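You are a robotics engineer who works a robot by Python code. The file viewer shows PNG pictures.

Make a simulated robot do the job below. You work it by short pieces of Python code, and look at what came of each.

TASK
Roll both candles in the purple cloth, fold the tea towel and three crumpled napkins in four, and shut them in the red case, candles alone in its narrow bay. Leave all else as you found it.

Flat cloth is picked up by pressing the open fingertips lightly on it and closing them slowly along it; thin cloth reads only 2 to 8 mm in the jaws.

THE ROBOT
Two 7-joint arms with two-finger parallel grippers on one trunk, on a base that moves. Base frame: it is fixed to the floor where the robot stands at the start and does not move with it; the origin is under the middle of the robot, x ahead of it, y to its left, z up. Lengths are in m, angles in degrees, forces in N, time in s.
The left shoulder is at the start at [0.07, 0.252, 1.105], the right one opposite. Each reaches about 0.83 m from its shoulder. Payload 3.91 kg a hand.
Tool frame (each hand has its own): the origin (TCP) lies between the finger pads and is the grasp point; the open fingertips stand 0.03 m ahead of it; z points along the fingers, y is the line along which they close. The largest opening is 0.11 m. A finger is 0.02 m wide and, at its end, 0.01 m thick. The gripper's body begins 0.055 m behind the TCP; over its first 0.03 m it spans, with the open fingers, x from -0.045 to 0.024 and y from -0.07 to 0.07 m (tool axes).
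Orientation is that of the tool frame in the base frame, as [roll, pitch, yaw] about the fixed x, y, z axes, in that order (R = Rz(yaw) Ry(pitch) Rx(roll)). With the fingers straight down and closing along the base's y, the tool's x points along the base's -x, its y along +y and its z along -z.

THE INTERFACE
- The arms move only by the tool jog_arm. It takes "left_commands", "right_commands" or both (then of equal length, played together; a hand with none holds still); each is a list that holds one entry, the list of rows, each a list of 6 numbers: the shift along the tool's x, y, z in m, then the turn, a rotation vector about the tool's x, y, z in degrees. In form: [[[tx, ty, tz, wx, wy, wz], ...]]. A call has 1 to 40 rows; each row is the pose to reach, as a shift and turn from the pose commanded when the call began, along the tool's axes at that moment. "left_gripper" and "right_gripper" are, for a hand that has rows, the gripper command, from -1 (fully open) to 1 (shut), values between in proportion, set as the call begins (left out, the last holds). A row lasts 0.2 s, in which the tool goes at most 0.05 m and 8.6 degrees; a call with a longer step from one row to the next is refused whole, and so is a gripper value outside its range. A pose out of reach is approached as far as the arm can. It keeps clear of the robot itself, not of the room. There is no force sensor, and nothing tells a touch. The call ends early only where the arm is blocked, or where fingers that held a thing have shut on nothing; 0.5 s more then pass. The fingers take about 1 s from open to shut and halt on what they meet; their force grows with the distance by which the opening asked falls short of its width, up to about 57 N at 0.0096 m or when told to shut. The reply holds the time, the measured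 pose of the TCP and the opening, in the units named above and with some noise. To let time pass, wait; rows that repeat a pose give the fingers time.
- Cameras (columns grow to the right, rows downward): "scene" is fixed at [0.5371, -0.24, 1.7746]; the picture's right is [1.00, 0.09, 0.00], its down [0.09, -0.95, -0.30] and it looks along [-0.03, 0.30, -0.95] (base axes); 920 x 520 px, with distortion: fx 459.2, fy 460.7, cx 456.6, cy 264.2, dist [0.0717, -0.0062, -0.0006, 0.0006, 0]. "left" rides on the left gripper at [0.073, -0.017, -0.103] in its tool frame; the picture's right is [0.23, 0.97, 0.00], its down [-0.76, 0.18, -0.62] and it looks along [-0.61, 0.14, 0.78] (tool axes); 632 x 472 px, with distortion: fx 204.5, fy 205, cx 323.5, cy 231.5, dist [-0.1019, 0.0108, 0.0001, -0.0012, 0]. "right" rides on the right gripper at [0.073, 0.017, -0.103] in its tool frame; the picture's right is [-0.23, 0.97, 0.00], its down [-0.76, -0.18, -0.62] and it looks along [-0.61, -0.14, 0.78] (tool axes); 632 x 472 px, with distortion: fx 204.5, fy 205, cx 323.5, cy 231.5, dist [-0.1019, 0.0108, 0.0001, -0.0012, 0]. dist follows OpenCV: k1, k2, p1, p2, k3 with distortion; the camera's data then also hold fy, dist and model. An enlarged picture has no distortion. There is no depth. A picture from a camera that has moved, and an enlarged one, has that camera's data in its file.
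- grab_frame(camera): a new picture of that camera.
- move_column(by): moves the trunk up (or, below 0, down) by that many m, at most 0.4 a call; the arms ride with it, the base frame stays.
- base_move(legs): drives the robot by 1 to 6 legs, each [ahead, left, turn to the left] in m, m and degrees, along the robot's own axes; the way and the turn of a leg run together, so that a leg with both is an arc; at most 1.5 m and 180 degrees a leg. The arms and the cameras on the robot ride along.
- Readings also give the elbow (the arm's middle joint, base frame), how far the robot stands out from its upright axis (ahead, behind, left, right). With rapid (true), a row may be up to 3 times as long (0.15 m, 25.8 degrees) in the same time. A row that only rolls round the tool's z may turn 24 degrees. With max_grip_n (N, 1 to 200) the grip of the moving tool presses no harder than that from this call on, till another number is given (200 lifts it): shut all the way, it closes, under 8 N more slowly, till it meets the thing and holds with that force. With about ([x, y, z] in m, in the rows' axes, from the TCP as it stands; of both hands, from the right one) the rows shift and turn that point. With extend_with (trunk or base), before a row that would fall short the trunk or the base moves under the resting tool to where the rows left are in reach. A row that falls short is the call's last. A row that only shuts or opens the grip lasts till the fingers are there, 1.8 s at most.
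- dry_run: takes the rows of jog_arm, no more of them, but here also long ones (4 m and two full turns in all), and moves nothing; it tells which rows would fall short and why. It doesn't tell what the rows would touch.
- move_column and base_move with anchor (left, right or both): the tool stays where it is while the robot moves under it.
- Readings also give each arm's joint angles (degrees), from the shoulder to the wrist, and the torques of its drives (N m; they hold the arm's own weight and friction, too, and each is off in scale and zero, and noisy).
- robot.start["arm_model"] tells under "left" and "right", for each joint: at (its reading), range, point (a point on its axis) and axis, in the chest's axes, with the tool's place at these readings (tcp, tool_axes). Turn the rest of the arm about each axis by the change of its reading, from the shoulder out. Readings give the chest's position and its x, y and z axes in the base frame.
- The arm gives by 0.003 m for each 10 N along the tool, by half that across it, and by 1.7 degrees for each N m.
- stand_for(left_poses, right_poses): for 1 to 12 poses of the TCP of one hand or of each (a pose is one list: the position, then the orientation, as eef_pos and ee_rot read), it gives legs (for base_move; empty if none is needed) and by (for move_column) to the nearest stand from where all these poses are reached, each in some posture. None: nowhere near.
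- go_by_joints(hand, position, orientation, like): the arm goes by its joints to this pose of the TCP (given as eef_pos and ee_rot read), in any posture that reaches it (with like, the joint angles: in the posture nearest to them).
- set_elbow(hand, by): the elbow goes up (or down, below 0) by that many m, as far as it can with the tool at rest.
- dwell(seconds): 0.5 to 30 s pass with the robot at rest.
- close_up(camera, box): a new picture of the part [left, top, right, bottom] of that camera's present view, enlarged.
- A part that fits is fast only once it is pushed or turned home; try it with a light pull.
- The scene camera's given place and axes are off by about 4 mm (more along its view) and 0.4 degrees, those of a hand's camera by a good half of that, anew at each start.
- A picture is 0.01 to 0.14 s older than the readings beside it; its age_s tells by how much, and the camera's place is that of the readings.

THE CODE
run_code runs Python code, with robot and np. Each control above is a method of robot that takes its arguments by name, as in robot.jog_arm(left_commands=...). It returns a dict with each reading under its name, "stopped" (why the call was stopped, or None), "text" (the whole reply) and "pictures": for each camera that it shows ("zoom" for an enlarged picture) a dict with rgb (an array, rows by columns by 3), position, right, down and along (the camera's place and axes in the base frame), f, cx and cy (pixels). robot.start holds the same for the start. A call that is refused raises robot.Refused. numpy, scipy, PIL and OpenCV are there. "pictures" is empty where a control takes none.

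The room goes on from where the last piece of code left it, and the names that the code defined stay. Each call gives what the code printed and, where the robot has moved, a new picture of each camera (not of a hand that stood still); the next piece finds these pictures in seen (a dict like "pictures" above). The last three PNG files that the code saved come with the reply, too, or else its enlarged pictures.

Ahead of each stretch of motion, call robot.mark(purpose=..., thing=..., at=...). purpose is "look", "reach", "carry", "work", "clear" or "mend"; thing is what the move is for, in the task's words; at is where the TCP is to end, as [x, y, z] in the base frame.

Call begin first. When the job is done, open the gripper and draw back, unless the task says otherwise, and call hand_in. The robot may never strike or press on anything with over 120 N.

Request:
begin()

```text
The code runs in /workdir/runs/start0.
clock: 0.0
left_eef_pos: [0.4708, 0.2689, 1.0221]
left_ee_rot: [180.0, 0.5, -179.7]
left_width: 0.1099
left_joint angles: [135.6, 54.7, -91.5, 110.7, -77.4, 97.4, -123.1]
left_joint torques: [11.33, -3.55, 10.94, -1.13, -0.13, -0.04, -0.01]
left_elbow: [0.2781, 0.5062, 1.1642]
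right_eef_pos: [0.3524, -0.104, 1.0233]
right_ee_rot: [179.9, 0.0, 179.5]
right_width: 0.1099
right_joint angles: [131.5, 33.4, -80.7, 127.8, -72.2, 96.1, -83.3]
right_joint torques: [13.61, -1.15, 5.14, -3.11, 0.13, 0.02, 0.17]
right_elbow: [0.357, -0.4101, 1.1709]
trunk travel left (down, up): [-0.369, 0.145]
robot x, y, heading: [0.001, 0.0006, -0.1]
stands out: [0.52, 0.3, 0.57, 0.47]
chest position: [0.0528, -0.0, 1.1145]
chest axes: [[0.8711, 0.0, -0.4911], [0.0, 1.0, 0.0], [0.4911, 0.0, 0.8711]]
at 0 s; pictures: scene, right, left
```

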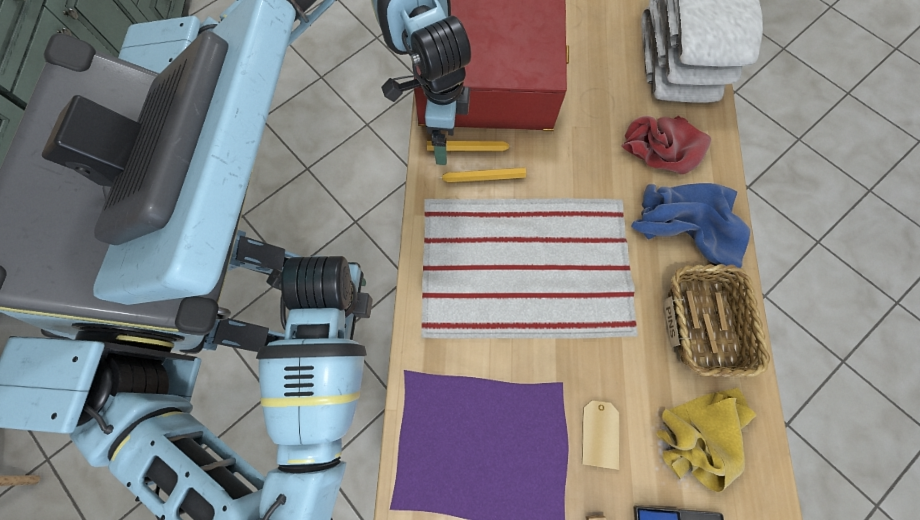

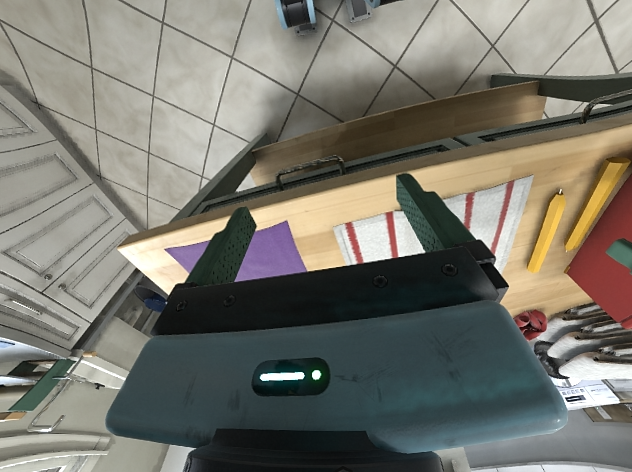

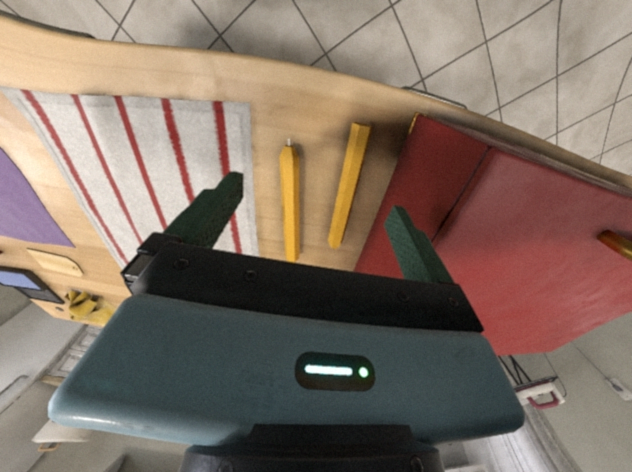

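```python
import numpy as np, json
from PIL import Image
s=robot.start
print({k:(v if k not in('pictures','text') else None) for k,v in s.items()})
for k,p in s['pictures'].items():
    print(k,{a:b for a,b in p.items() if a!='rgb'})
r=robot.close_up(camera='scene',box=[380,0,800,240])
r=robot.close_up(camera='scene',box=[380,170,800,400])
r=robot.close_up(camera='scene',box=[380,300,800,520])
print({a:b for a,b in r['pictures']['zoom'].items() if a!='rgb'},r['pictures']['zoom']['rgb'].shape)
```

```text
{'stopped': None, 'text': None, 'clock': 0.0, 'left_eef_pos': [0.4708, 0.2689, 1.0221], 'left_ee_rot': [180.0, 0.5, -179.7], 'left_width': 0.1099, 'left_joint angles': [135.6, 54.7, -91.5, 110.7, -77.4, 97.4, -123.1], 'left_joint torques': [11.33, -3.55, 10.94, -1.13, -0.13, -0.04, -0.01], 'left_elbow': [0.2781, 0.5062, 1.1642], 'right_eef_pos': [0.3524, -0.104, 1.0233], 'right_ee_rot': [179.9, 0.0, 179.5], 'right_width': 0.1099, 'right_joint angles': [131.5, 33.4, -80.7, 127.8, -72.2, 96.1, -83.3], 'right_joint torques': [13.61, -1.15, 5.14, -3.11, 0.13, 0.02, 0.17], 'right_elbow': [0.357, -0.4101, 1.1709], 'trunk travel left (down, up)': [-0.369, 0.145], 'robot x, y, heading': [0.001, 0.0006, -0.1], 'stands out': [0.52, 0.3, 0.57, 0.47], 'chest position': [0.0528, -0.0, 1.1145], 'chest axes': [[0.8711, 0.0, -0.4911], [0.0, 1.0, 0.0], [0.4911, 0.0, 0.8711]], 'pictures': None, 'arm_model': {'left': {'at': [135.63, 54.74, -91.46, 110.67, -77.43, 97.42, -123.07], 'range': [[-66.0, 170.0], [-23.0, 147.0], [-147.0, 147.0], [2.0, 144.0], [-164.0, 164.0], [-115.0, 115.0], [-172.0, 172.0]], 'point': [[0.02, 0.182, 0.0], [0.02, 0.252, 0.0], [0.0603, 0.3335, 0.0412], [0.172, 0.5064, 0.1543], [0.2298, 0.4418, 0.2096], [0.3151, 0.2688, 0.2897], [0.3425, 0.2688, 0.242]], 'axis': [[0.0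, -1.0, 0.0], [-0.7148, 0.0, 0.6993], [-0.4037, -0.8166, -0.4126], [0.7001, 0.0147, -0.7139], [-0.4086, 0.8282, -0.3837], [0.7239, 0.55, 0.4164], [-0.4985, -0.0002, 0.8669]], 'slides': [False, False, False, False, False, False, False], 'tcp': [0.4098, 0.2689, 0.125], 'tool_axes': [[-0.8669, -0.0053, -0.4985], [-0.0047, 1.0, -0.0025], [0.4985, 0.0002, -0.8669]]}, 'right': {'at': [131.49, 33.36, -80.69, 127.8, -72.22, 96.05, -83.27], 'range': [[-66.0, 170.0], [-23.0, 147.0], [-147.0, 147.0], [2.0, 144.0], [-164.0, 164.0], [-115.0, 115.0], [-172.0, 172.0]], 'point': [[0.02, -0.182, 0.0], [0.02, -0.252, 0.0], [0.0825, -0.3069, 0.0552], [0.2372, -0.4103, 0.1986], [0.2431, -0.311, 0.2245], [0.2124, -0.1045, 0.233], [0.2395, -0.1044, 0.1851]], 'axis': [[0.0, -1.0, 0.0], [0.6625, 0.0, -0.7491], [0.6257, -0.5499, 0.5533], [-0.7204, -0.1351, 0.6803], [-0.1469, 0.9883, 0.0407], [-0.8654, -0.1085, -0.4891], [0.4918, 0.0023, -0.8707]], 'slides': [False, False, False, False, False, False, False], 'tcp': [0.3059, -0.1041, 0.0676], 'tool_axes': [[-0.8707, 0.0088, -0.4918], [0.0066, 1.0, 0.0063], [0.4918, 0.0023, -0.8707]]}}}
scene {'position': array([ 0.5371, -0.24  ,  1.7746]), 'right': array([0.996 , 0.0898, 0.    ]), 'down': array([ 0.0856, -0.9498, -0.3009]), 'along': array([-0.027 ,  0.2997, -0.9537]), 'f': 459.2, 'cx': 456.6, 'cy': 264.2, 'fy': 460.7, 'dist': array([ 0.0717, -0.0062, -0.0006,  0.0006,  0.    ]), 'model': 'radial', 'age_s': 0.053}
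right {'position': array([ 0.2799, -0.0863,  1.1261]), 'right': array([0.2359, 0.9718, 0.0034]), 'down': array([ 0.7597, -0.1866,  0.6229]), 'along': array([ 0.6059, -0.1444, -0.7823]), 'f': 204.5, 'cx': 323.5, 'cy': 231.5, 'fy': 205.0, 'dist': array([-1.019e-01,  1.080e-02,  1.000e-04, -1.200e-03,  0.000e+00]), 'model': 'radial', 'age_s': 0.036}
left {'position': array([0.3972, 0.2508, 1.1239]), 'right': array([-2.324e-01,  9.726e-01, -6.000e-04]), 'down': array([0.7556, 0.1809, 0.6296]), 'along': array([ 0.6125,  0.1457, -0.7769]), 'f': 204.5, 'cx': 323.5, 'cy': 231.5, 'fy': 205.0, 'dist': array([-1.019e-01,  1.080e-02,  1.000e-04, -1.200e-03,  0.000e+00]), 'model': 'radial', 'age_s': 0.031}
{'position': array([ 0.5371, -0.24  ,  1.7746]), 'right': array([0.996 , 0.0898, 0.    ]), 'down': array([ 0.0856, -0.9498, -0.3009]), 'along': array([-0.027 ,  0.2997, -0.9537]), 'f': 1036.8, 'cx': 172.6, 'cy': -62.2, 'age_s': 0.053} (518, 920, 3)
at 0 s; pictures: 002_zoom.png, 003_zoom.png, 004_zoom.png
```

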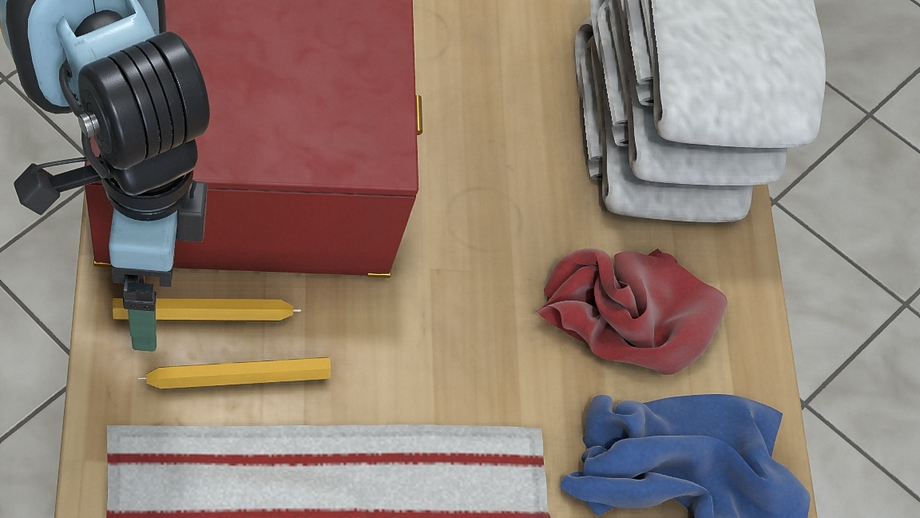

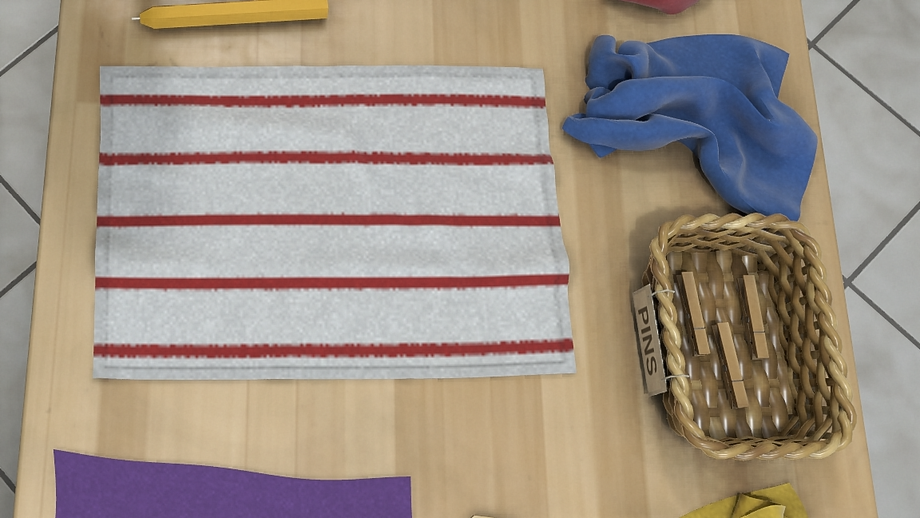

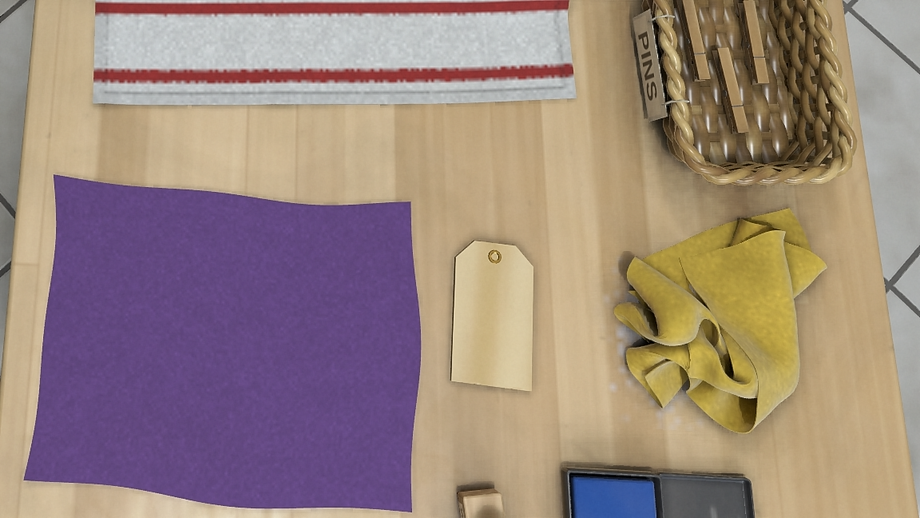

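```python
import cv2
from scipy.spatial.transform import Rotation as Rot
np.set_printoptions(precision=4,suppress=True,linewidth=150)
def ray(p,u,v):
    f=p['f'];fy=p.get('fy',f)
    if 'dist' in p and p['dist'] is not None:
        K=np.array([[f,0,p['cx']],[0,fy,p['cy']],[0,0,1.]])
        x,y=cv2.undistortPointsIter(np.array([[[u,v]]],float),K,np.array(p['dist'],float),None,None,(3,100,1e-9))[0,0]
    else:
        x=(u-p['cx'])/f;y=(v-p['cy'])/fy
    d=np.array(p['right'])*x+np.array(p['down'])*y+np.array(p['along'])
    return np.array(p['position'],float),d/np.linalg.norm(d)
def onz(p,u,v,z):
    o,d=ray(p,u,v);return o+d*(z-o[2])/d[2]
def proj(p,P):
    P=np.atleast_2d(np.array(P,float))-np.array(p['position'])
    x=P@np.array(p['right']);y=P@np.array(p['down']);z=P@np.array(p['along'])
    x=x/z;y=y/z
    if 'dist' in p and p['dist'] is not None:
        k1,k2,p1,p2,k3=p['dist'];r2=x*x+y*y
        c=1+k1*r2+k2*r2**2+k3*r2**3
        x,y=x*c+2*p1*x*y+p2*(r2+2*x*x),y*c+p1*(r2+2*y*y)+2*p2*x*y
    out=np.stack([p['f']*x+p['cx'],p.get('fy',p['f'])*y+p['cy']],-1)
    out[z<=0]=-1e4
    return out
def tri(*obs):
    A=np.zeros((3,3));b=np.zeros(3);rs=[]
    for p,u,v in obs:
        o,d=ray(p,u,v);M=np.eye(3)-np.outer(d,d);A+=M;b+=M@o;rs.append((o,M))
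    X=np.linalg.solve(A,b)
    return X,[round(float(np.linalg.norm(M@(X-o))),4) for o,M in rs]
S0=s['pictures']
z1=robot.close_up(camera='left',box=[200,60,480,280])['pictures']['zoom']
z2=robot.close_up(camera='left',box=[380,60,632,400])['pictures']['zoom']
z3=robot.close_up(camera='right',box=[420,100,632,380])['pictures']['zoom']
```

```text
at 0 s; pictures: 005_zoom.png, 006_zoom.png, 007_zoom.png
```

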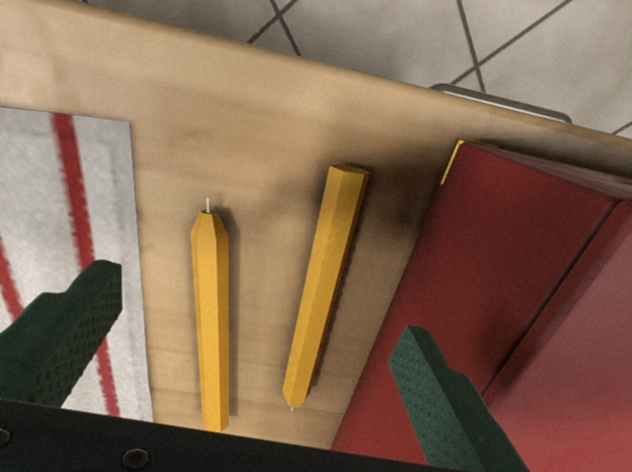

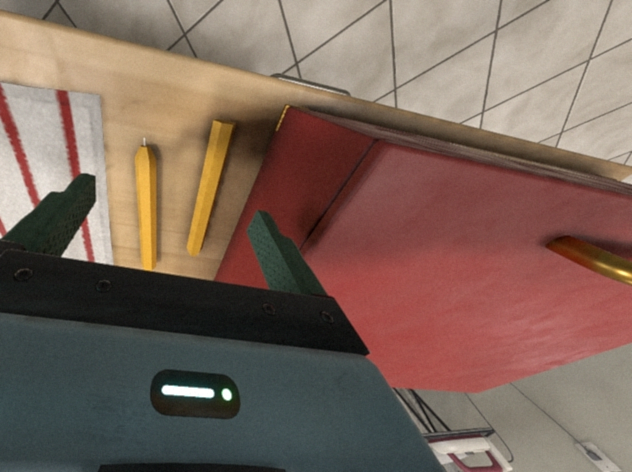

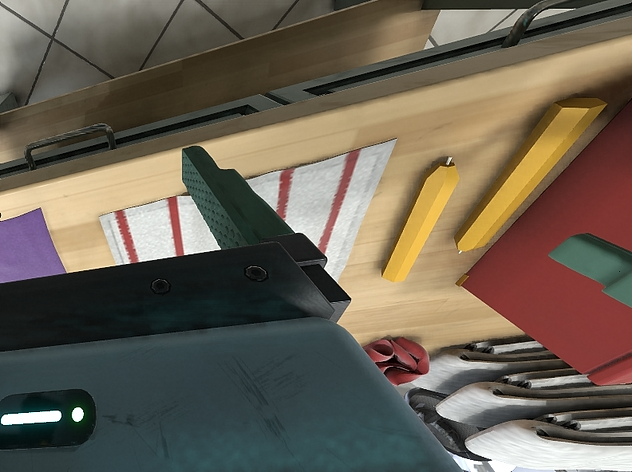

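```python
sc=S0['scene'];L=S0['left'];R=S0['right']
za=robot.close_up(camera='scene',box=[380,0,800,240])['pictures']['zoom']
zb=robot.close_up(camera='scene',box=[380,170,800,400])['pictures']['zoom']
zc=robot.close_up(camera='scene',box=[380,300,800,520])['pictures']['zoom']
print('towel near-left',tri((za,107,425),(z1,130,122),(z3,398,139)))
print('towel near-right',tri((zb,92,378),(R,334,226),(z3,99,215)))
print('wick',tri((za,139,379),(z1,208,198),(z3,451,156)))
print('wick2',tri((za,301,311),(z1,292,411),(z3,460,255)))
print('case corner near',tri((za,94,264),(z1,459,140)))
print('case corner far',tri((za,391,276),(z3,458,284)))
print('purple',tri((zc,54,175),(R,287,221)),tri((zc,24,480),(R,166,249)))
print('lid corner',tri((za,85,183),(z2,380,140)))
```

```text
towel near-left (array([0.4356, 0.1793, 0.8847]), [0.0051, 0.0034, 0.0037])
towel near-right (array([ 0.4572, -0.1142,  0.8886]), [0.0011, 0.0014, 0.0003])
wick (array([0.4608, 0.2255, 0.8948]), [0.0038, 0.0027, 0.0029])
wick2 (array([0.6117, 0.3124, 0.898 ]), [0.0032, 0.0049, 0.0062])
case corner near (array([0.4018, 0.3464, 0.8998]), [0.0024, 0.0024])
case corner far (array([0.698 , 0.3608, 0.8915]), [0.0021, 0.0021])
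purple (array([ 0.4323, -0.1769,  0.8887]), [0.0007, 0.0007]) (array([ 0.4386, -0.407 ,  0.8838]), [0.0021, 0.0021])
lid corner (array([0.4022, 0.3438, 1.0216]), [0.0008, 0.0008])
at 0 s; pictures: 008_zoom.png, 009_zoom.png, 010_zoom.png
```

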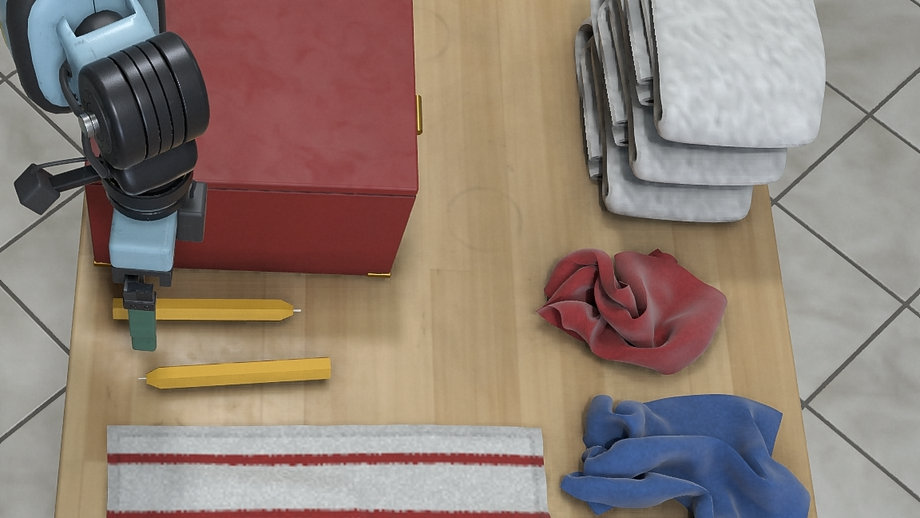

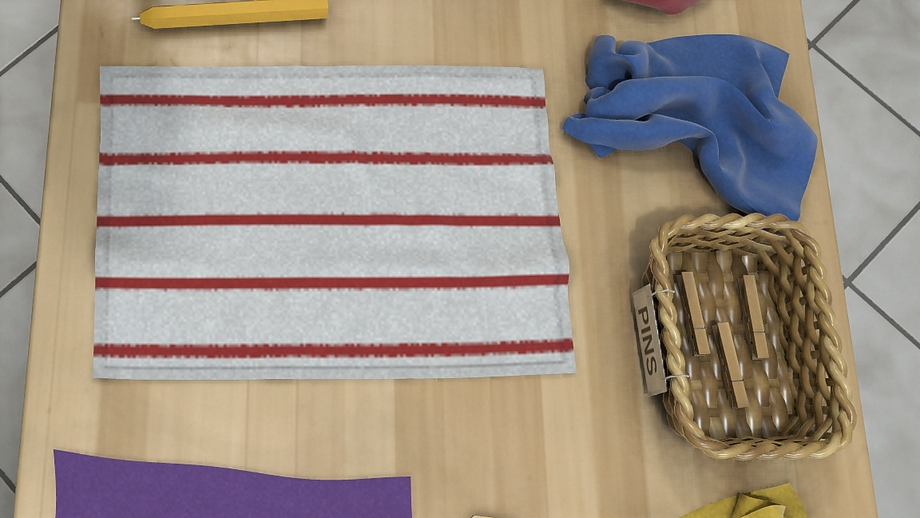

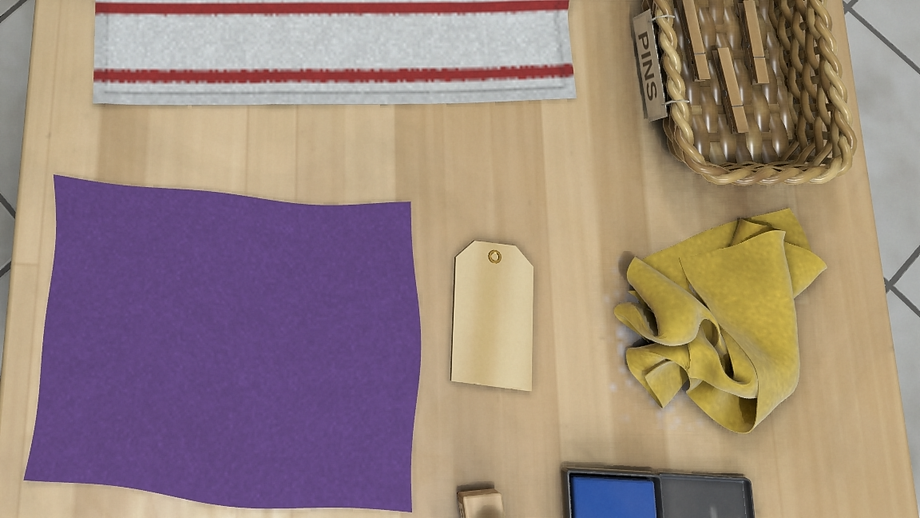

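```python
ZT=0.886
def topdown(p,x0,x1,y0,y1,z=None,res=0.001,grid=0.05,name=None,marks=()):
    z=ZT if z is None else z
    xs=np.arange(x0,x1,res);ys=np.arange(y1,y0,-res)
    X,Y=np.meshgrid(xs,ys)
    uv=proj(p,np.stack([X.ravel(),Y.ravel(),np.full(X.size,z)],-1)).astype(np.float32)
    im=cv2.remap(np.ascontiguousarray(p['rgb']),uv[:,0].reshape(X.shape),uv[:,1].reshape(X.shape),cv2.INTER_CUBIC)
    raw=im.copy()
    if grid:
        ov=im.copy()
        for gx in np.arange(np.ceil(x0/grid-1e-6)*grid,x1,grid):
            c=int(round((gx-x0)/res));cv2.line(ov,(c,0),(c,im.shape[0]),(0,255,255),1)
        for gy in np.arange(np.ceil(y0/grid-1e-6)*grid,y1,grid):
            c=int(round((y1-gy)/res));cv2.line(ov,(0,c),(im.shape[1],c),(0,255,255),1)
        im=cv2.addWeighted(ov,0.3,im,0.7,0)
        for gx in np.arange(np.ceil(x0/grid-1e-6)*grid,x1,grid):
            c=int(round((gx-x0)/res));cv2.putText(im,'%.2f'%gx,(c-15,12),0,0.38,(0,0,0),2);cv2.putText(im,'%.2f'%gx,(c-15,12),0,0.38,(255,255,255),1)
        for gy in np.arange(np.ceil(y0/grid-1e-6)*grid,y1,grid):
            c=int(round((y1-gy)/res));cv2.putText(im,'%.2f'%gy,(1,c+4),0,0.38,(0,0,0),2);cv2.putText(im,'%.2f'%gy,(1,c+4),0,0.38,(255,255,255),1)
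    for m in marks:
        cv2.drawMarker(im,(int(round((m[0]-x0)/res)),int(round((y1-m[1])/res))),(0,255,0),cv2.MARKER_CROSS,10,1)
    if name: Image.fromarray(im).save(name)
    return raw
topdown(sc,0.3,1.25,-0.5,0.75,res=0.00125,name='map.png');
print(onz(sc,568,0,1.03),onz(sc,567,90,1.03),onz(sc,568,53,1.025))
print(onz(L,600,236,1.033),onz(L,632,258,1.06))
```

```text
[0.6891 0.5668 1.03  ] [0.6937 0.3571 1.03  ] [0.6942 0.4454 1.025 ]
[0.4252 0.4684 1.033 ] [0.4237 0.4517 1.06  ]
at 0 s; pictures: map.png
```

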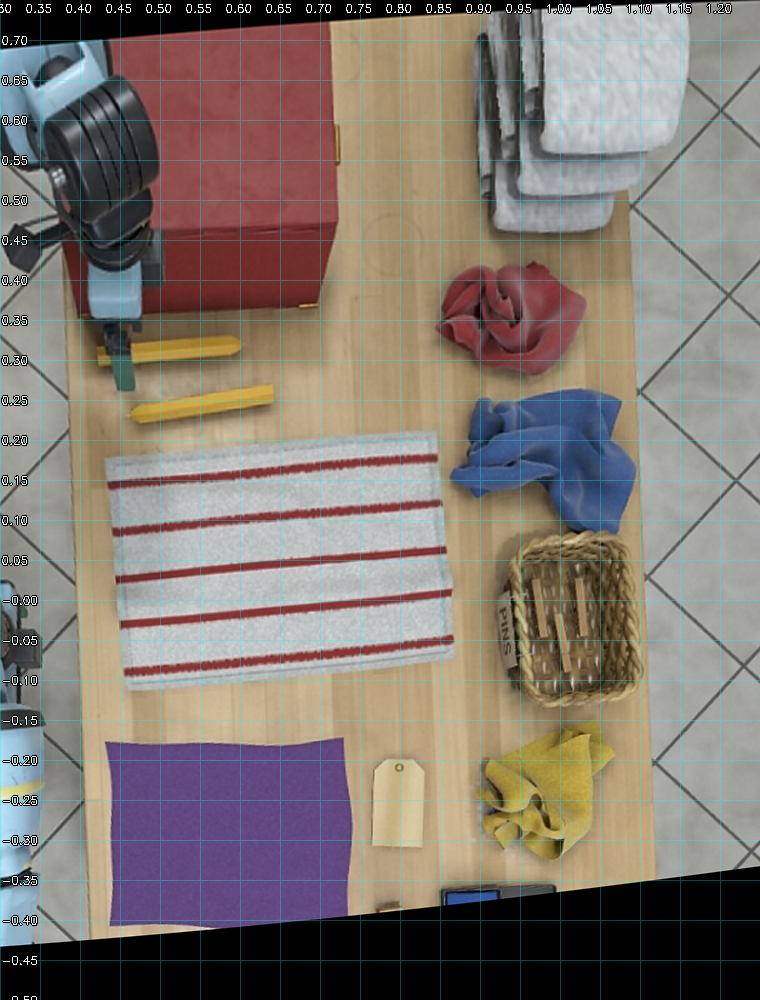

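```python
for P in ([0.7,0.25,0.92,180,0,180],[0.8,0.25,0.92,180,0,180],[0.87,0.2,0.92,180,0,180],[0.9,0.33,0.92,180,30,180],[0.9,0.33,0.92,180,45,180],[1.0,0.2,0.92,180,45,180],[1.05,0.2,0.92,180,45,180]):
    r=robot.stand_for(left_poses=[P])
    print(P,Rot.from_euler('xyz',P[3:],degrees=True).as_matrix()[:,2],r['text'])
zr=robot.close_up(camera='scene',box=[600,100,740,185])['pictures']['zoom']
zbl=robot.close_up(camera='scene',box=[610,175,770,275])['pictures']['zoom']
zy=robot.close_up(camera='scene',box=[620,380,800,500])['pictures']['zoom']
```

```text
[0.7, 0.25, 0.92, 180, 0, 180] [ 0.  0. -1.] legs: [[0.15, 0.0, 0.0]]
by: 0.0
[0.8, 0.25, 0.92, 180, 0, 180] [ 0.  0. -1.] legs: [[0.225, 0.0, 0.0]]
by: 0.0
[0.87, 0.2, 0.92, 180, 0, 180] [ 0.  0. -1.] legs: [[0.3, 0.0, 0.0]]
by: 0.0
[0.9, 0.33, 0.92, 180, 30, 180] [ 0.5    0.    -0.866] legs: [[0.225, 0.075, 0.0]]
by: 0.0
[0.9, 0.33, 0.92, 180, 45, 180] [ 0.7071  0.     -0.7071] legs: [[0.225, 0.0, 0.0]]
by: 0.0
[1.0, 0.2, 0.92, 180, 45, 180] [ 0.7071  0.     -0.7071] legs: [[0.3, 0.0, 0.0]]
by: 0.0
[1.05, 0.2, 0.92, 180, 45, 180] [ 0.7071  0.     -0.7071] legs: [[0.225, 0.0, 0.0], [0.0, 0.0, -30.0]]
by: 0.0
at 0 s; pictures: scene, 018_zoom.png, 019_zoom.png, 020_zoom.png
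```

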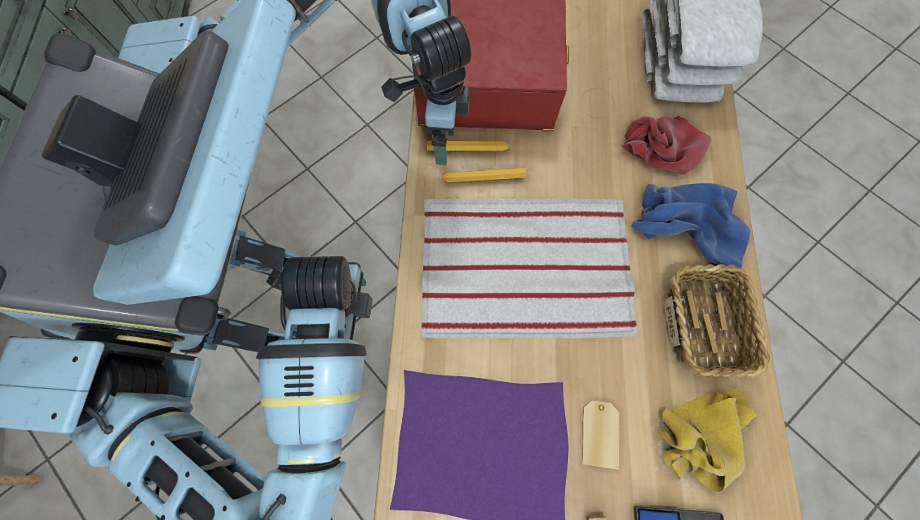

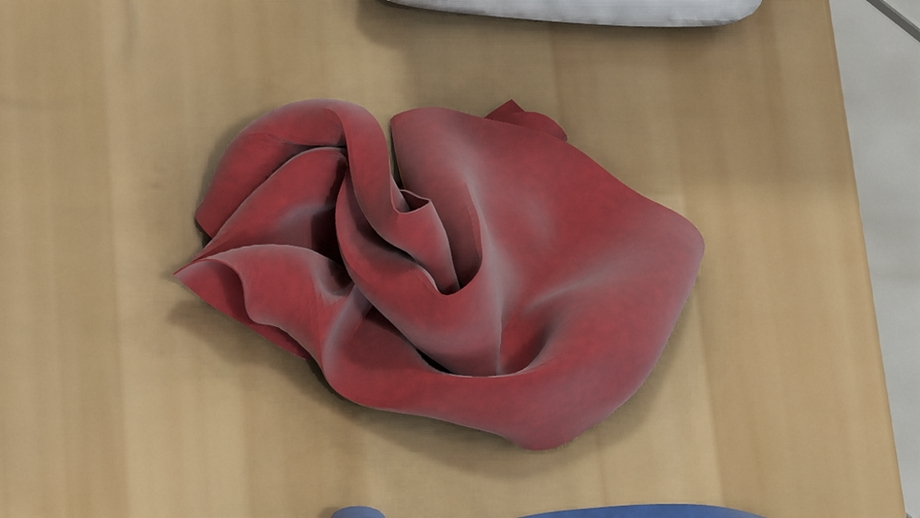

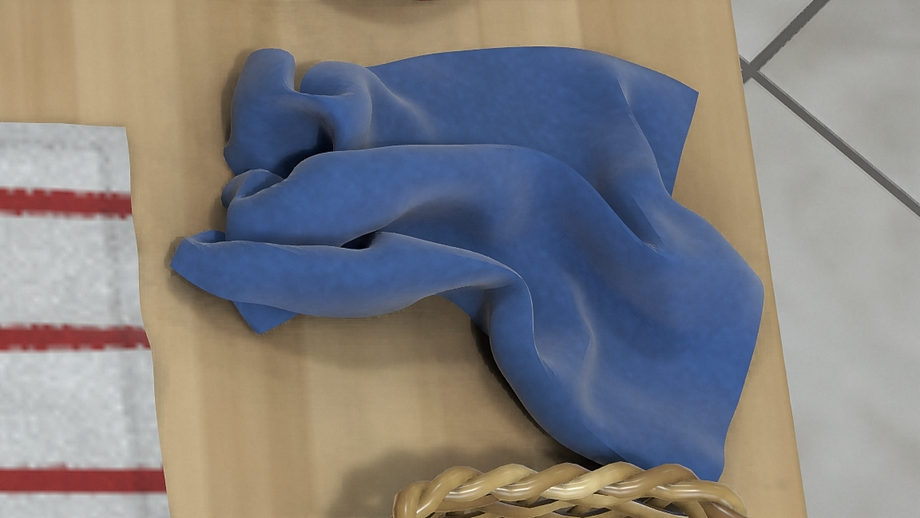

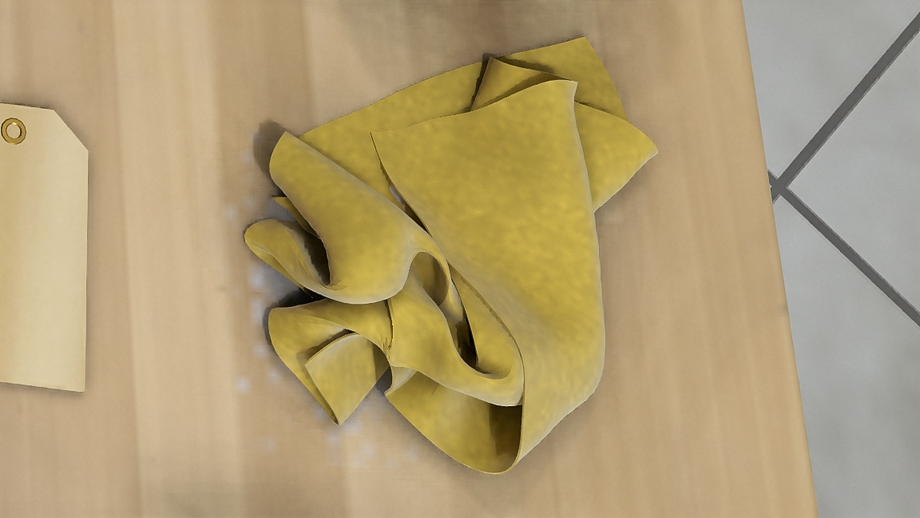

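```python
z4=robot.close_up(camera='right',box=[180,0,480,225])['pictures']['zoom']
z5=robot.close_up(camera='right',box=[400,0,632,200])['pictures']['zoom']
Image.fromarray(R['rgb']).resize((1264,944),Image.LANCZOS).save('r.png')
Image.fromarray(z4['rgb']).save('z4.png');Image.fromarray(z5['rgb']).save('z5.png')
for uv in[(297,28),(360,18),(252,152),(540,82),(265,135),(492,75)]:
    print(uv,[onz(R,*uv,z).round(3) for z in(0,0.1,0.2,0.3)])
print(onz(R,118,247,ZT))
```

```text
(297, 28) [array([ 0.069, -0.144,  0.   ]), array([ 0.087, -0.139,  0.1  ]), array([ 0.106, -0.134,  0.2  ]), array([ 0.125, -0.129,  0.3  ])]
(360, 18) [array([0.094, 0.12 , 0.   ]), array([0.11 , 0.101, 0.1  ]), array([0.127, 0.083, 0.2  ]), array([0.144, 0.065, 0.3  ])]
(252, 152) [array([ 0.518, -0.544,  0.   ]), array([ 0.497, -0.503,  0.1  ]), array([ 0.476, -0.462,  0.2  ]), array([ 0.455, -0.422,  0.3  ])]
(540, 82) [array([0.473, 1.008, 0.   ]), array([0.456, 0.91 , 0.1  ]), array([0.438, 0.813, 0.2  ]), array([0.421, 0.716, 0.3  ])]
(265, 135) [array([ 0.453, -0.439,  0.   ]), array([ 0.438, -0.408,  0.1  ]), array([ 0.422, -0.376,  0.2  ]), array([ 0.407, -0.345,  0.3  ])]
(492, 75) [array([0.41 , 0.726, 0.   ]), array([0.398, 0.654, 0.1  ]), array([0.387, 0.581, 0.2  ]), array([0.375, 0.509, 0.3  ])]
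[ 0.4123 -0.4974  0.886 ]
at 0 s; pictures: r.png, z4.png, z5.png
```

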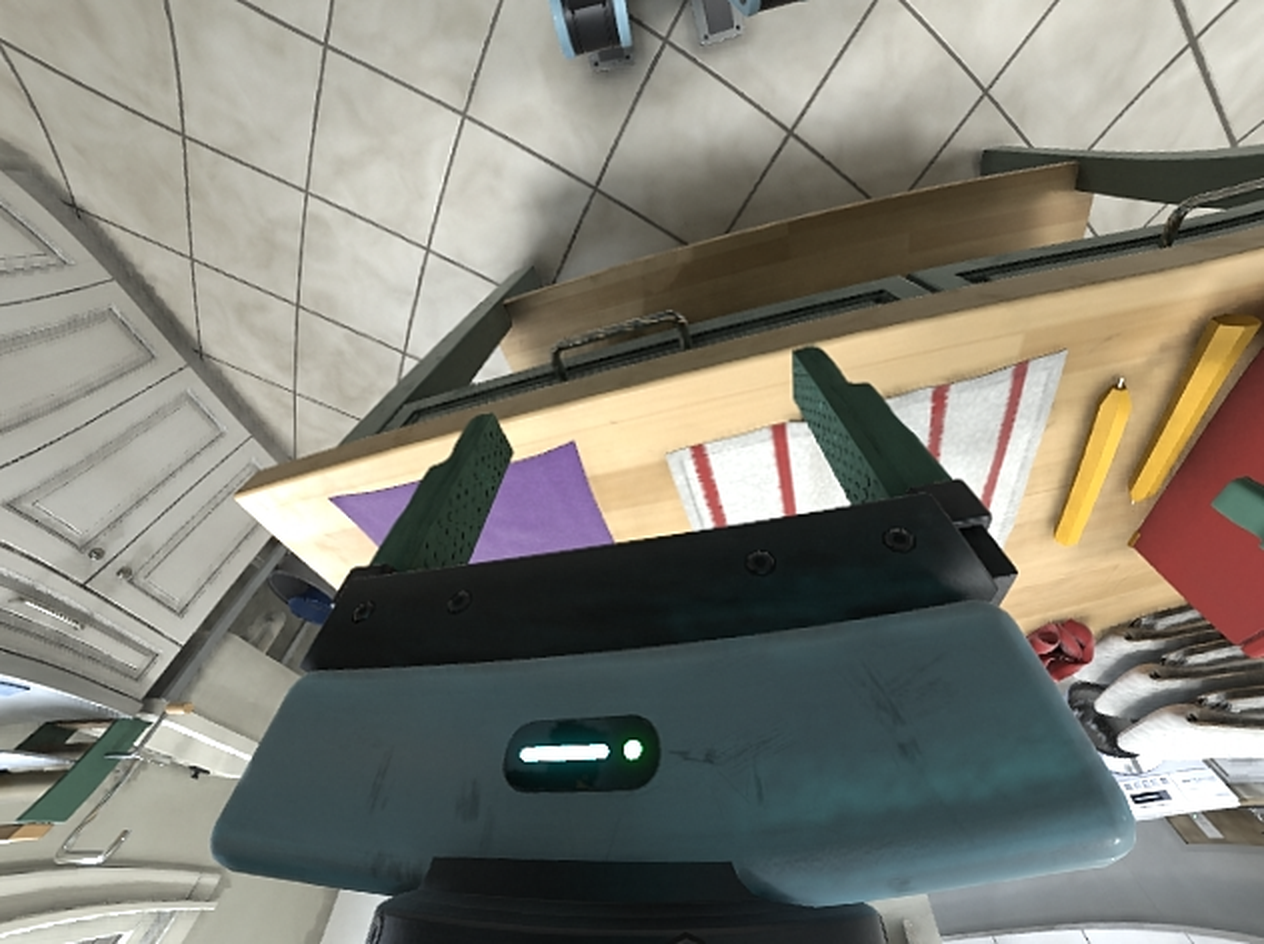

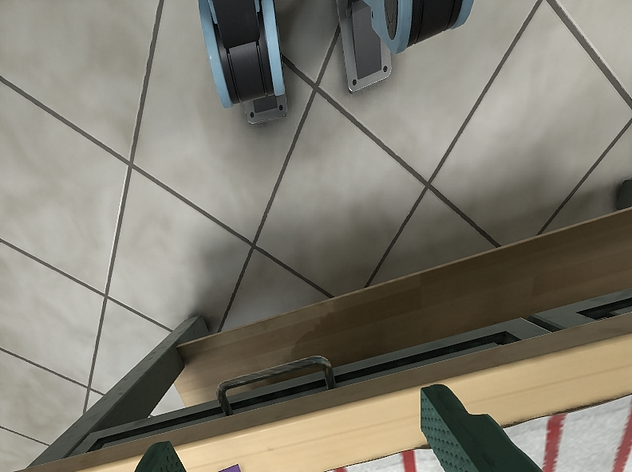

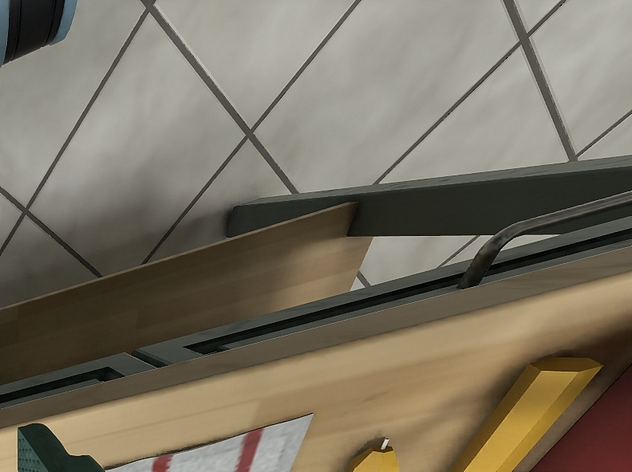

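```python
from scipy.optimize import least_squares
AM=s['arm_model']
def rv(a,th):
    a=np.array(a,float);a/=np.linalg.norm(a);K=np.array([[0,-a[2],a[1]],[a[2],0,-a[0]],[-a[1],a[0],0]])
    return np.eye(3)+np.sin(th)*K+(1-np.cos(th))*K@K
def fk(h,q,chest=None):
    m=AM[h];Rm=np.eye(3);t=np.zeros(3);pts=[]
    for i in range(7):
        p=np.array(m['point'][i]);pts.append(Rm@p+t)
        Ri=rv(m['axis'][i],np.radians(q[i]-m['at'][i]))
        t=t+Rm@(p-Ri@p);Rm=Rm@Ri
    P=Rm@np.array(m['tcp'])+t;T=Rm@np.array(m['tool_axes']).T
    if chest is None: chest=CH
    c,C=chest
    return c+C@P,C@T,[c+C@p for p in pts]
def chest_of(r): return np.array(r['chest position']),np.array(r['chest axes']).T
CH=chest_of(s)
for h in('left','right'):
    P,T,pts=fk(h,s[h+'_joint angles']);print(P,Rot.from_matrix(T).as_euler('xyz',degrees=True),np.array(pts))
print('lid far-left corner',[onz(z2,480,391,z) for z in(1.025,1.03,1.035,1.04)])
zh=robot.close_up(camera='left',box=[540,170,632,300])['pictures']['zoom']
zk=robot.close_up(camera='scene',box=[400,0,600,135])['pictures']['zoom']
```

```text
[0.4709 0.2685 1.0217] [ 179.9832    0.4106 -179.7909] [[0.0702 0.182  1.1047]
 [0.0702 0.252  1.1047]
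 [0.1256 0.3335 1.1208]
 [0.2786 0.5062 1.1644]
 [0.3561 0.4416 1.184 ]
 [0.4696 0.2684 1.2117]
 [0.4699 0.2684 1.1566]]
[ 0.3525 -0.1045  1.0232] [179.9213   0.0363 179.4858] [[ 0.0702 -0.182   1.1047]
 [ 0.0702 -0.252   1.1047]
 [ 0.1517 -0.307   1.1221]
 [ 0.3568 -0.4105  1.171 ]
 [ 0.3748 -0.3112  1.1907]
 [ 0.3523 -0.1047  1.2132]
 [ 0.3524 -0.1047  1.1581]]
lid far-left corner [array([0.6433, 0.7327, 1.025 ]), array([0.6309, 0.7084, 1.03  ]), array([0.6184, 0.684 , 1.035 ]), array([0.606 , 0.6596, 1.04  ])]
at 0 s; pictures: 024_zoom.png, 025_zoom.png
```

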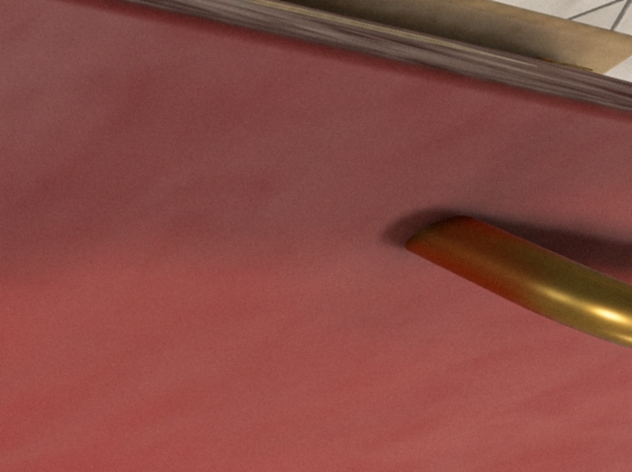

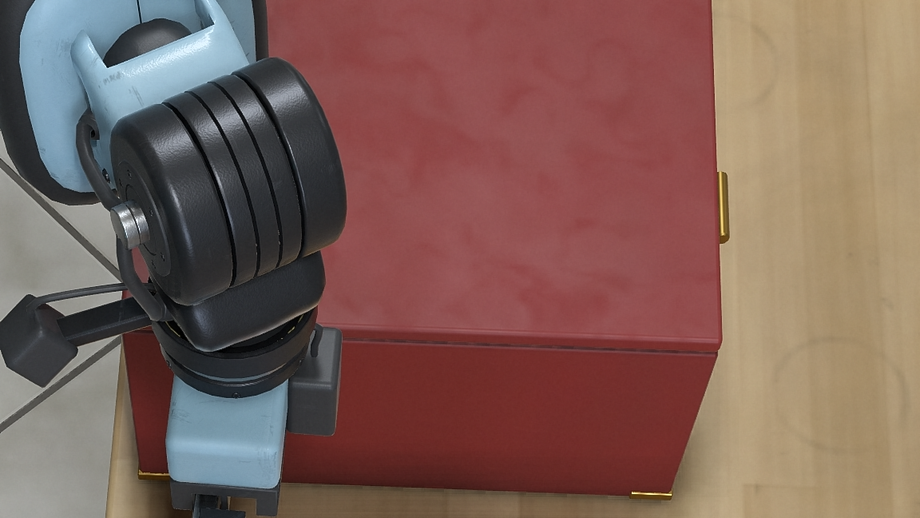

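```python
b=onz(zk,672,498,ZT);print('far base',b,'near base',onz(zk,139,478,ZT))
for z in(1.0,1.01,1.02,1.03,1.04):
    print(z,'seam',onz(zk,717,353,z),'top',onz(zk,720,337,z),'hinge',onz(zk,725,242,z),onz(zk,725,172,z),'farleft',onz(z2,480,391,z),'handle',onz(zh,435,228,z))
print(onz(z1,459,140,ZT),onz(z1,459,140,ZT+.004))
print(robot.dry_run(left_commands=[[[0,0.2,-0.1,0,0,0]]])['text'])
```

```text
far base [0.6976 0.366  0.886 ] near base [0.3982 0.352  0.886 ]
1.0 seam [0.6973 0.3745 1.    ] top [0.6986 0.3842 1.    ] hinge [0.7    0.4427 1.    ] [0.6992 0.4871 1.    ] farleft [0.7055 0.8546 1.    ] handle [0.4316 0.5452 1.    ]
1.01 seam [0.6952 0.3666 1.01  ] top [0.6965 0.3762 1.01  ] hinge [0.6979 0.4339 1.01  ] [0.6971 0.4777 1.01  ] farleft [0.6806 0.8058 1.01  ] handle [0.4288 0.5215 1.01  ]
1.02 seam [0.6931 0.3586 1.02  ] top [0.6944 0.3681 1.02  ] hinge [0.6958 0.4251 1.02  ] [0.695  0.4683 1.02  ] farleft [0.6558 0.7571 1.02  ] handle [0.426  0.4977 1.02  ]
1.03 seam [0.6911 0.3507 1.03  ] top [0.6923 0.3601 1.03  ] hinge [0.6937 0.4163 1.03  ] [0.6929 0.4589 1.03  ] farleft [0.6309 0.7084 1.03  ] handle [0.4233 0.4739 1.03  ]
1.04 seam [0.689  0.3428 1.04  ] top [0.6902 0.352  1.04  ] hinge [0.6916 0.4075 1.04  ] [0.6908 0.4495 1.04  ] farleft [0.606  0.6596 1.04  ] handle [0.4205 0.4502 1.04  ]
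[0.4041 0.3542 0.886 ] [0.404  0.3524 0.89  ]
every row is in reach
at 0 s; pictures: scene
```

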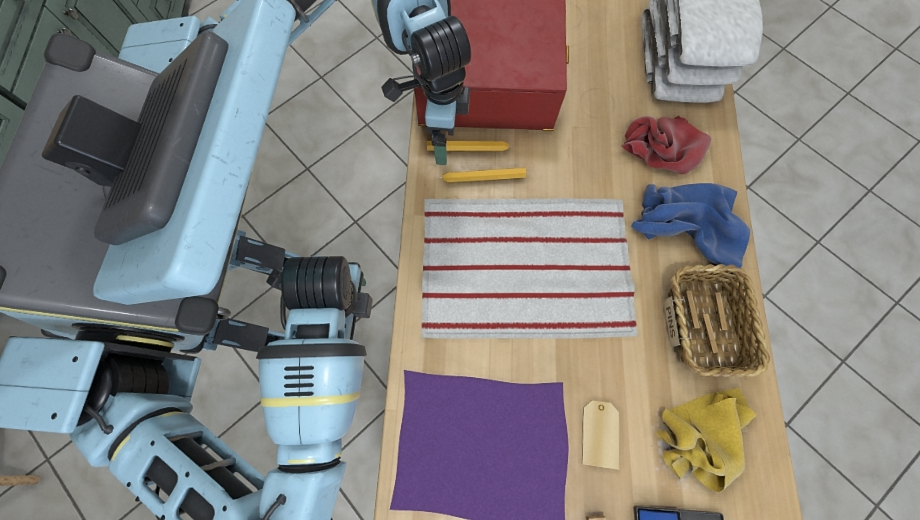

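```python
def Rdown(yaw=0,pitch=0,roll=0):
    # fingers down; yaw=0: closing along y, camera toward robot. pitch>0: tips lean to +x; roll>0: tips lean to +y (world tilts applied after yaw)
    R0=np.diag([-1.,1,-1])
    return rv([0,1,0],-np.radians(pitch))@rv([1,0,0],np.radians(roll))@rv([0,0,1],np.radians(yaw))@R0
def chest_at(bx,by,hd=0,ch=None):
    c,C=CH if ch is None else ch
    Z=rv([0,0,1],np.radians(hd));return Z@c+np.array([bx,by,0]),Z@C
def ik(h,P,T,q0,chest,w=0.002):
    rg=np.array(AM[h]['range']);lo=rg[:,0]+2;hi=rg[:,1]-2
    q0=np.clip(q0,lo+.01,hi-.01)
    def f(q):
        p,t,pts=fk(h,q,chest)
        return np.r_[(p-P)*10,Rot.from_matrix(t@T.T).as_rotvec()*2,w*np.radians(q-q0)*10]
    r=least_squares(f,q0,bounds=(lo,hi),x_scale=50,max_nfev=60)
    p,t,pts=fk(h,r.x,chest)
    return r.x,np.linalg.norm(p-P),np.degrees(np.linalg.norm(Rot.from_matrix(t@T.T).as_rotvec())),pts
HX,HZ=0.695,1.01
def lidpose(th,pitch,alpha,yaw,y=0.565,u=0.27,n=0.045,back=0.012):
    t=np.radians(th)
    bar=np.array([HX-u*np.cos(t)+n*np.sin(t),y,HZ+u*np.sin(t)+n*np.cos(t)])
    T=Rdown(yaw,pitch,alpha)
    return bar-T[:,2]*back,T
for bx,by in((0.15,0.0),(0.15,0.1),(0.2,0.0),(0.2,0.1),(0.2,0.2),(0.25,0.05)):
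  for alpha in(0,30,50):
    for yaw in(90,-90):
        q=np.array(s['left_joint angles']);out=[]
        for th,pi in((0,0),(30,0),(60,0),(80,5),(100,0)):
            P,T=lidpose(th,pi,alpha,yaw)
            q,e,a,pts=ik('left',P,T,q,chest_at(bx,by))
            out.append('%.3f/%d'%(e,a))
        print(bx,by,alpha,yaw,out,q.round())
```

```text
0.15 0.0 0 90 ['0.000/0', '0.000/0', '0.000/0', '0.016/4', '0.057/14'] [ -26.  145.   89.   20. -101.  108. -108.]
0.15 0.0 0 -90 ['0.154/52', '0.166/56', '0.164/65', '0.170/70', '0.086/24'] [ -23.  145.  -18.    4. -162. -104. -123.]
0.15 0.0 30 90 ['0.000/0', '0.000/0', '0.000/0', '0.000/0', '0.035/9'] [ -29.  145.   90.   34. -125.  107. -108.]
0.15 0.0 30 -90 ['0.174/33', '0.213/48', '0.184/66', '0.169/70', '0.138/78'] [ 168.   40. -145.   89. -124.   79. -170.]
0.15 0.0 50 90 ['0.000/0', '0.000/0', '0.000/0', '0.000/0', '0.021/5'] [ -33.  145.   90.   43. -142.  108. -107.]
0.15 0.0 50 -90 ['0.175/23', '0.240/28', '0.206/59', '0.164/66', '0.137/75'] [ 168.   37. -145.   92. -123.   93. -170.]
0.15 0.1 0 90 ['0.000/0', '0.000/0', '0.000/0', '0.003/1', '0.045/11'] [-26. 145.  90.  34. -92. 113. -92.]
0.15 0.1 0 -90 ['0.120/35', '0.134/40', '0.136/52', '0.144/59', '0.163/66'] [ 142.   51.  -68.   84.  -86.  113. -170.]
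0.15 0.1 30 90 ['0.001/0', '0.000/0', '0.000/0', '0.001/0', '0.036/9'] [ -26.  145.   84.   50. -113.  113.  -92.]
0.15 0.1 30 -90 ['0.110/28', '0.169/33', '0.158/54', '0.148/60', '0.140/70'] [ 168.   36. -133.   95. -109.   93. -170.]
0.15 0.1 50 90 ['0.098/7', '0.074/32', '0.073/19', '0.027/2', '0.000/0'] [ 153.   14. -124.   22. -108.  107. -104.]
0.15 0.1 50 -90 ['0.096/20', '0.190/21', '0.186/51', '0.155/58', '0.138/67'] [ 168.   27. -145.   94. -113.   97. -170.]
0.2 0.0 0 90 ['0.000/0', '0.000/0', '0.000/0', '0.001/0', '0.036/9'] [ -21.  145.   75.   18.  -89.  113. -111.]
0.2 0.0 0 -90 ['0.161/52', '0.175/53', '0.164/63', '0.165/68', '0.178/73'] [ -33.  119.  107.   87.  -85.  113. -170.]
0.2 0.0 30 90 ['0.000/0', '0.000/0', '0.000/0', '0.000/0', '0.012/3'] [ -25.  145.   84.   33. -121.  113. -109.]
0.2 0.0 30 -90 ['0.189/33', '0.236/41', '0.194/64', '0.173/68', '0.158/75'] [ 168.   39. -145.   93. -120.   91. -170.]
0.2 0.0 50 90 ['0.017/4', '0.000/0', '0.000/0', '0.000/0', '0.000/0'] [ -22.  145.   65.   45. -120.  109. -102.]
0.2 0.0 50 -90 ['0.189/23', '0.253/20', '0.240/53', '0.183/63', '0.153/71'] [ 168.   37. -145.   96. -118.  104. -170.]
0.2 0.1 0 90 ['0.000/0', '0.000/0', '0.000/0', '0.000/0', '0.022/6'] [-17. 145.  65.  35. -72. 113. -93.]
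0.2 0.1 0 -90 ['0.129/34', '0.139/35', '0.135/49', '0.138/56', '0.152/62'] [ 145.   55.  -70.   89.  -80.  113. -170.]
0.2 0.1 30 90 ['0.021/5', '0.000/0', '0.000/0', '0.000/0', '0.015/5'] [-16. 145.  66.  53. -96. 113. -89.]
0.2 0.1 30 -90 ['0.125/28', '0.177/28', '0.166/51', '0.151/57', '0.154/64'] [ 168.   44. -116.  100.  -93.  113. -170.]
0.2 0.1 50 90 ['0.044/11', '0.000/0', '0.000/0', '0.000/0', '0.014/5'] [ -16.  145.   61.   65. -110.  113.  -85.]
0.2 0.1 50 -90 ['0.111/22', '0.193/20', '0.201/48', '0.169/55', '0.152/62'] [ 168.   32. -136.  101. -104.  113. -170.]
0.2 0.2 0 90 ['0.014/2', '0.000/0', '0.000/0', '0.000/0', '0.022/6'] [-18. 145.  75.  50. -70. 113. -74.]
0.2 0.2 0 -90 ['0.079/19', '0.089/21', '0.103/36', '0.113/45', '0.129/53'] [ 143.   47.  -67.   90.  -77.  113. -170.]
0.2 0.2 30 90 ['0.060/11', '0.080/19', '0.070/23', '0.046/13', '0.000/0'] [ 167.   16. -134.   43.  -73.  113.  -85.]
0.2 0.2 30 -90 ['0.070/19', '0.116/17', '0.132/40', '0.126/47', '0.136/56'] [ 165.   37. -108.   97.  -84.  113. -170.]
0.2 0.2 50 90 ['0.067/12', '0.127/17', '0.092/30', '0.069/14', '0.000/0'] [ 168.   15. -136.   55.  -86.  113.  -80.]
0.2 0.2 50 -90 ['0.066/15', '0.139/13', '0.163/40', '0.145/48', '0.138/56'] [ 168.   28. -125.  100.  -92.  113. -170.]
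0.25 0.05 0 90 ['0.000/0', '0.000/0', '0.000/0', '0.000/0', '0.009/3'] [  -9.  145.   40.   33.  -56.  113. -103.]
0.25 0.05 0 -90 ['0.165/41', '0.171/39', '0.153/53', '0.149/59', '0.157/64'] [ -31.  118.  107.   94.  -76.  113. -170.]
0.25 0.05 30 90 ['0.019/5', '0.000/0', '0.000/0', '0.000/0', '0.000/0'] [ -6. 145.  44.  54. -83. 110. -94.]
0.25 0.05 30 -90 ['0.168/35', '0.215/32', '0.192/55', '0.169/60', '0.162/65'] [ 168.   51. -115.  104.  -95.  113. -170.]
0.25 0.05 50 90 ['0.050/13', '0.000/0', '0.000/0', '0.000/0', '0.000/0'] [ -3. 145.  40.  69. -97. 108. -86.]
0.25 0.05 50 -90 ['0.167/25', '0.226/22', '0.273/31', '0.198/56', '0.166/62'] [ 168.   34. -143.  103. -108.  113. -170.]
at 0 s; pictures: none, as the robot has not moved
```

```python
ST={}
def upd(r,show=True):
    global CH
    ST.update({k:v for k,v in r.items() if k not in('pictures','text')})
    CH=chest_of(ST)
    if show:
        print('t',ST['clock'],'stopped',r['stopped'],'base',ST['robot x, y, heading'],'chest',ST['chest position'],'bow %.1f'%np.degrees(np.arcsin(-CH[1][2,0])))
        for h in('left','right'): print(' ',h,ST[h+'_eef_pos'],ST[h+'_ee_rot'],'w',ST[h+'_width'],'q',ST[h+'_joint angles'])
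    return r
CH0=chest_of(s)
upd(s,False)
robot.mark(purpose='reach',thing='red case',at=[0.43,0.565,1.07])
r=upd(robot.move_column(by=0.12));print(r['text'])
```

```text
t 2.1 stopped None base [0.0011, 0.0006, -0.1] chest [0.0059, 0.0001, 1.2408] bow 13.3
  left [0.4718, 0.2688, 1.14] [179.9, 0.4, -179.7] w 0.1099 q [99.0, 47.8, -67.9, 100.5, -89.8, 109.0, -127.5]
  right [0.3532, -0.1042, 1.1416] [179.9, -0.1, 179.6] w 0.1099 q [99.4, 29.9, -67.8, 120.1, -82.4, 109.1, -88.8]
clock: 2.1
left_eef_pos: [0.4718, 0.2688, 1.14]
left_ee_rot: [179.9, 0.4, -179.7]
left_width: 0.1099
left_joint angles: [99.0, 47.8, -67.9, 100.5, -89.8, 109.0, -127.5]
left_joint torques: [13.02, -0.4, 11.27, 0.83, -0.06, -0.02, 0.03]
left_elbow: [0.2692, 0.48, 1.2291]
right_eef_pos: [0.3532, -0.1042, 1.1416]
right_ee_rot: [179.9, -0.1, 179.6]
right_width: 0.1099
right_joint angles: [99.4, 29.9, -67.8, 120.1, -82.4, 109.1, -88.8]
right_joint torques: [15.12, -1.38, 5.51, -1.28, 0.23, 0.13, 0.2]
right_elbow: [0.3271, -0.3939, 1.2269]
trunk travel left (down, up): [-0.489, 0.025]
robot x, y, heading: [0.0011, 0.0006, -0.1]
stands out: [0.52, 0.28, 0.56, 0.46]
chest position: [0.0059, 0.0001, 1.2408]
chest axes: [[0.9732, 0.0, -0.2298], [0.0, 1.0, -0.0001], [0.2298, 0.0001, 0.9732]]
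at 2 s; pictures: scene, right, left
```

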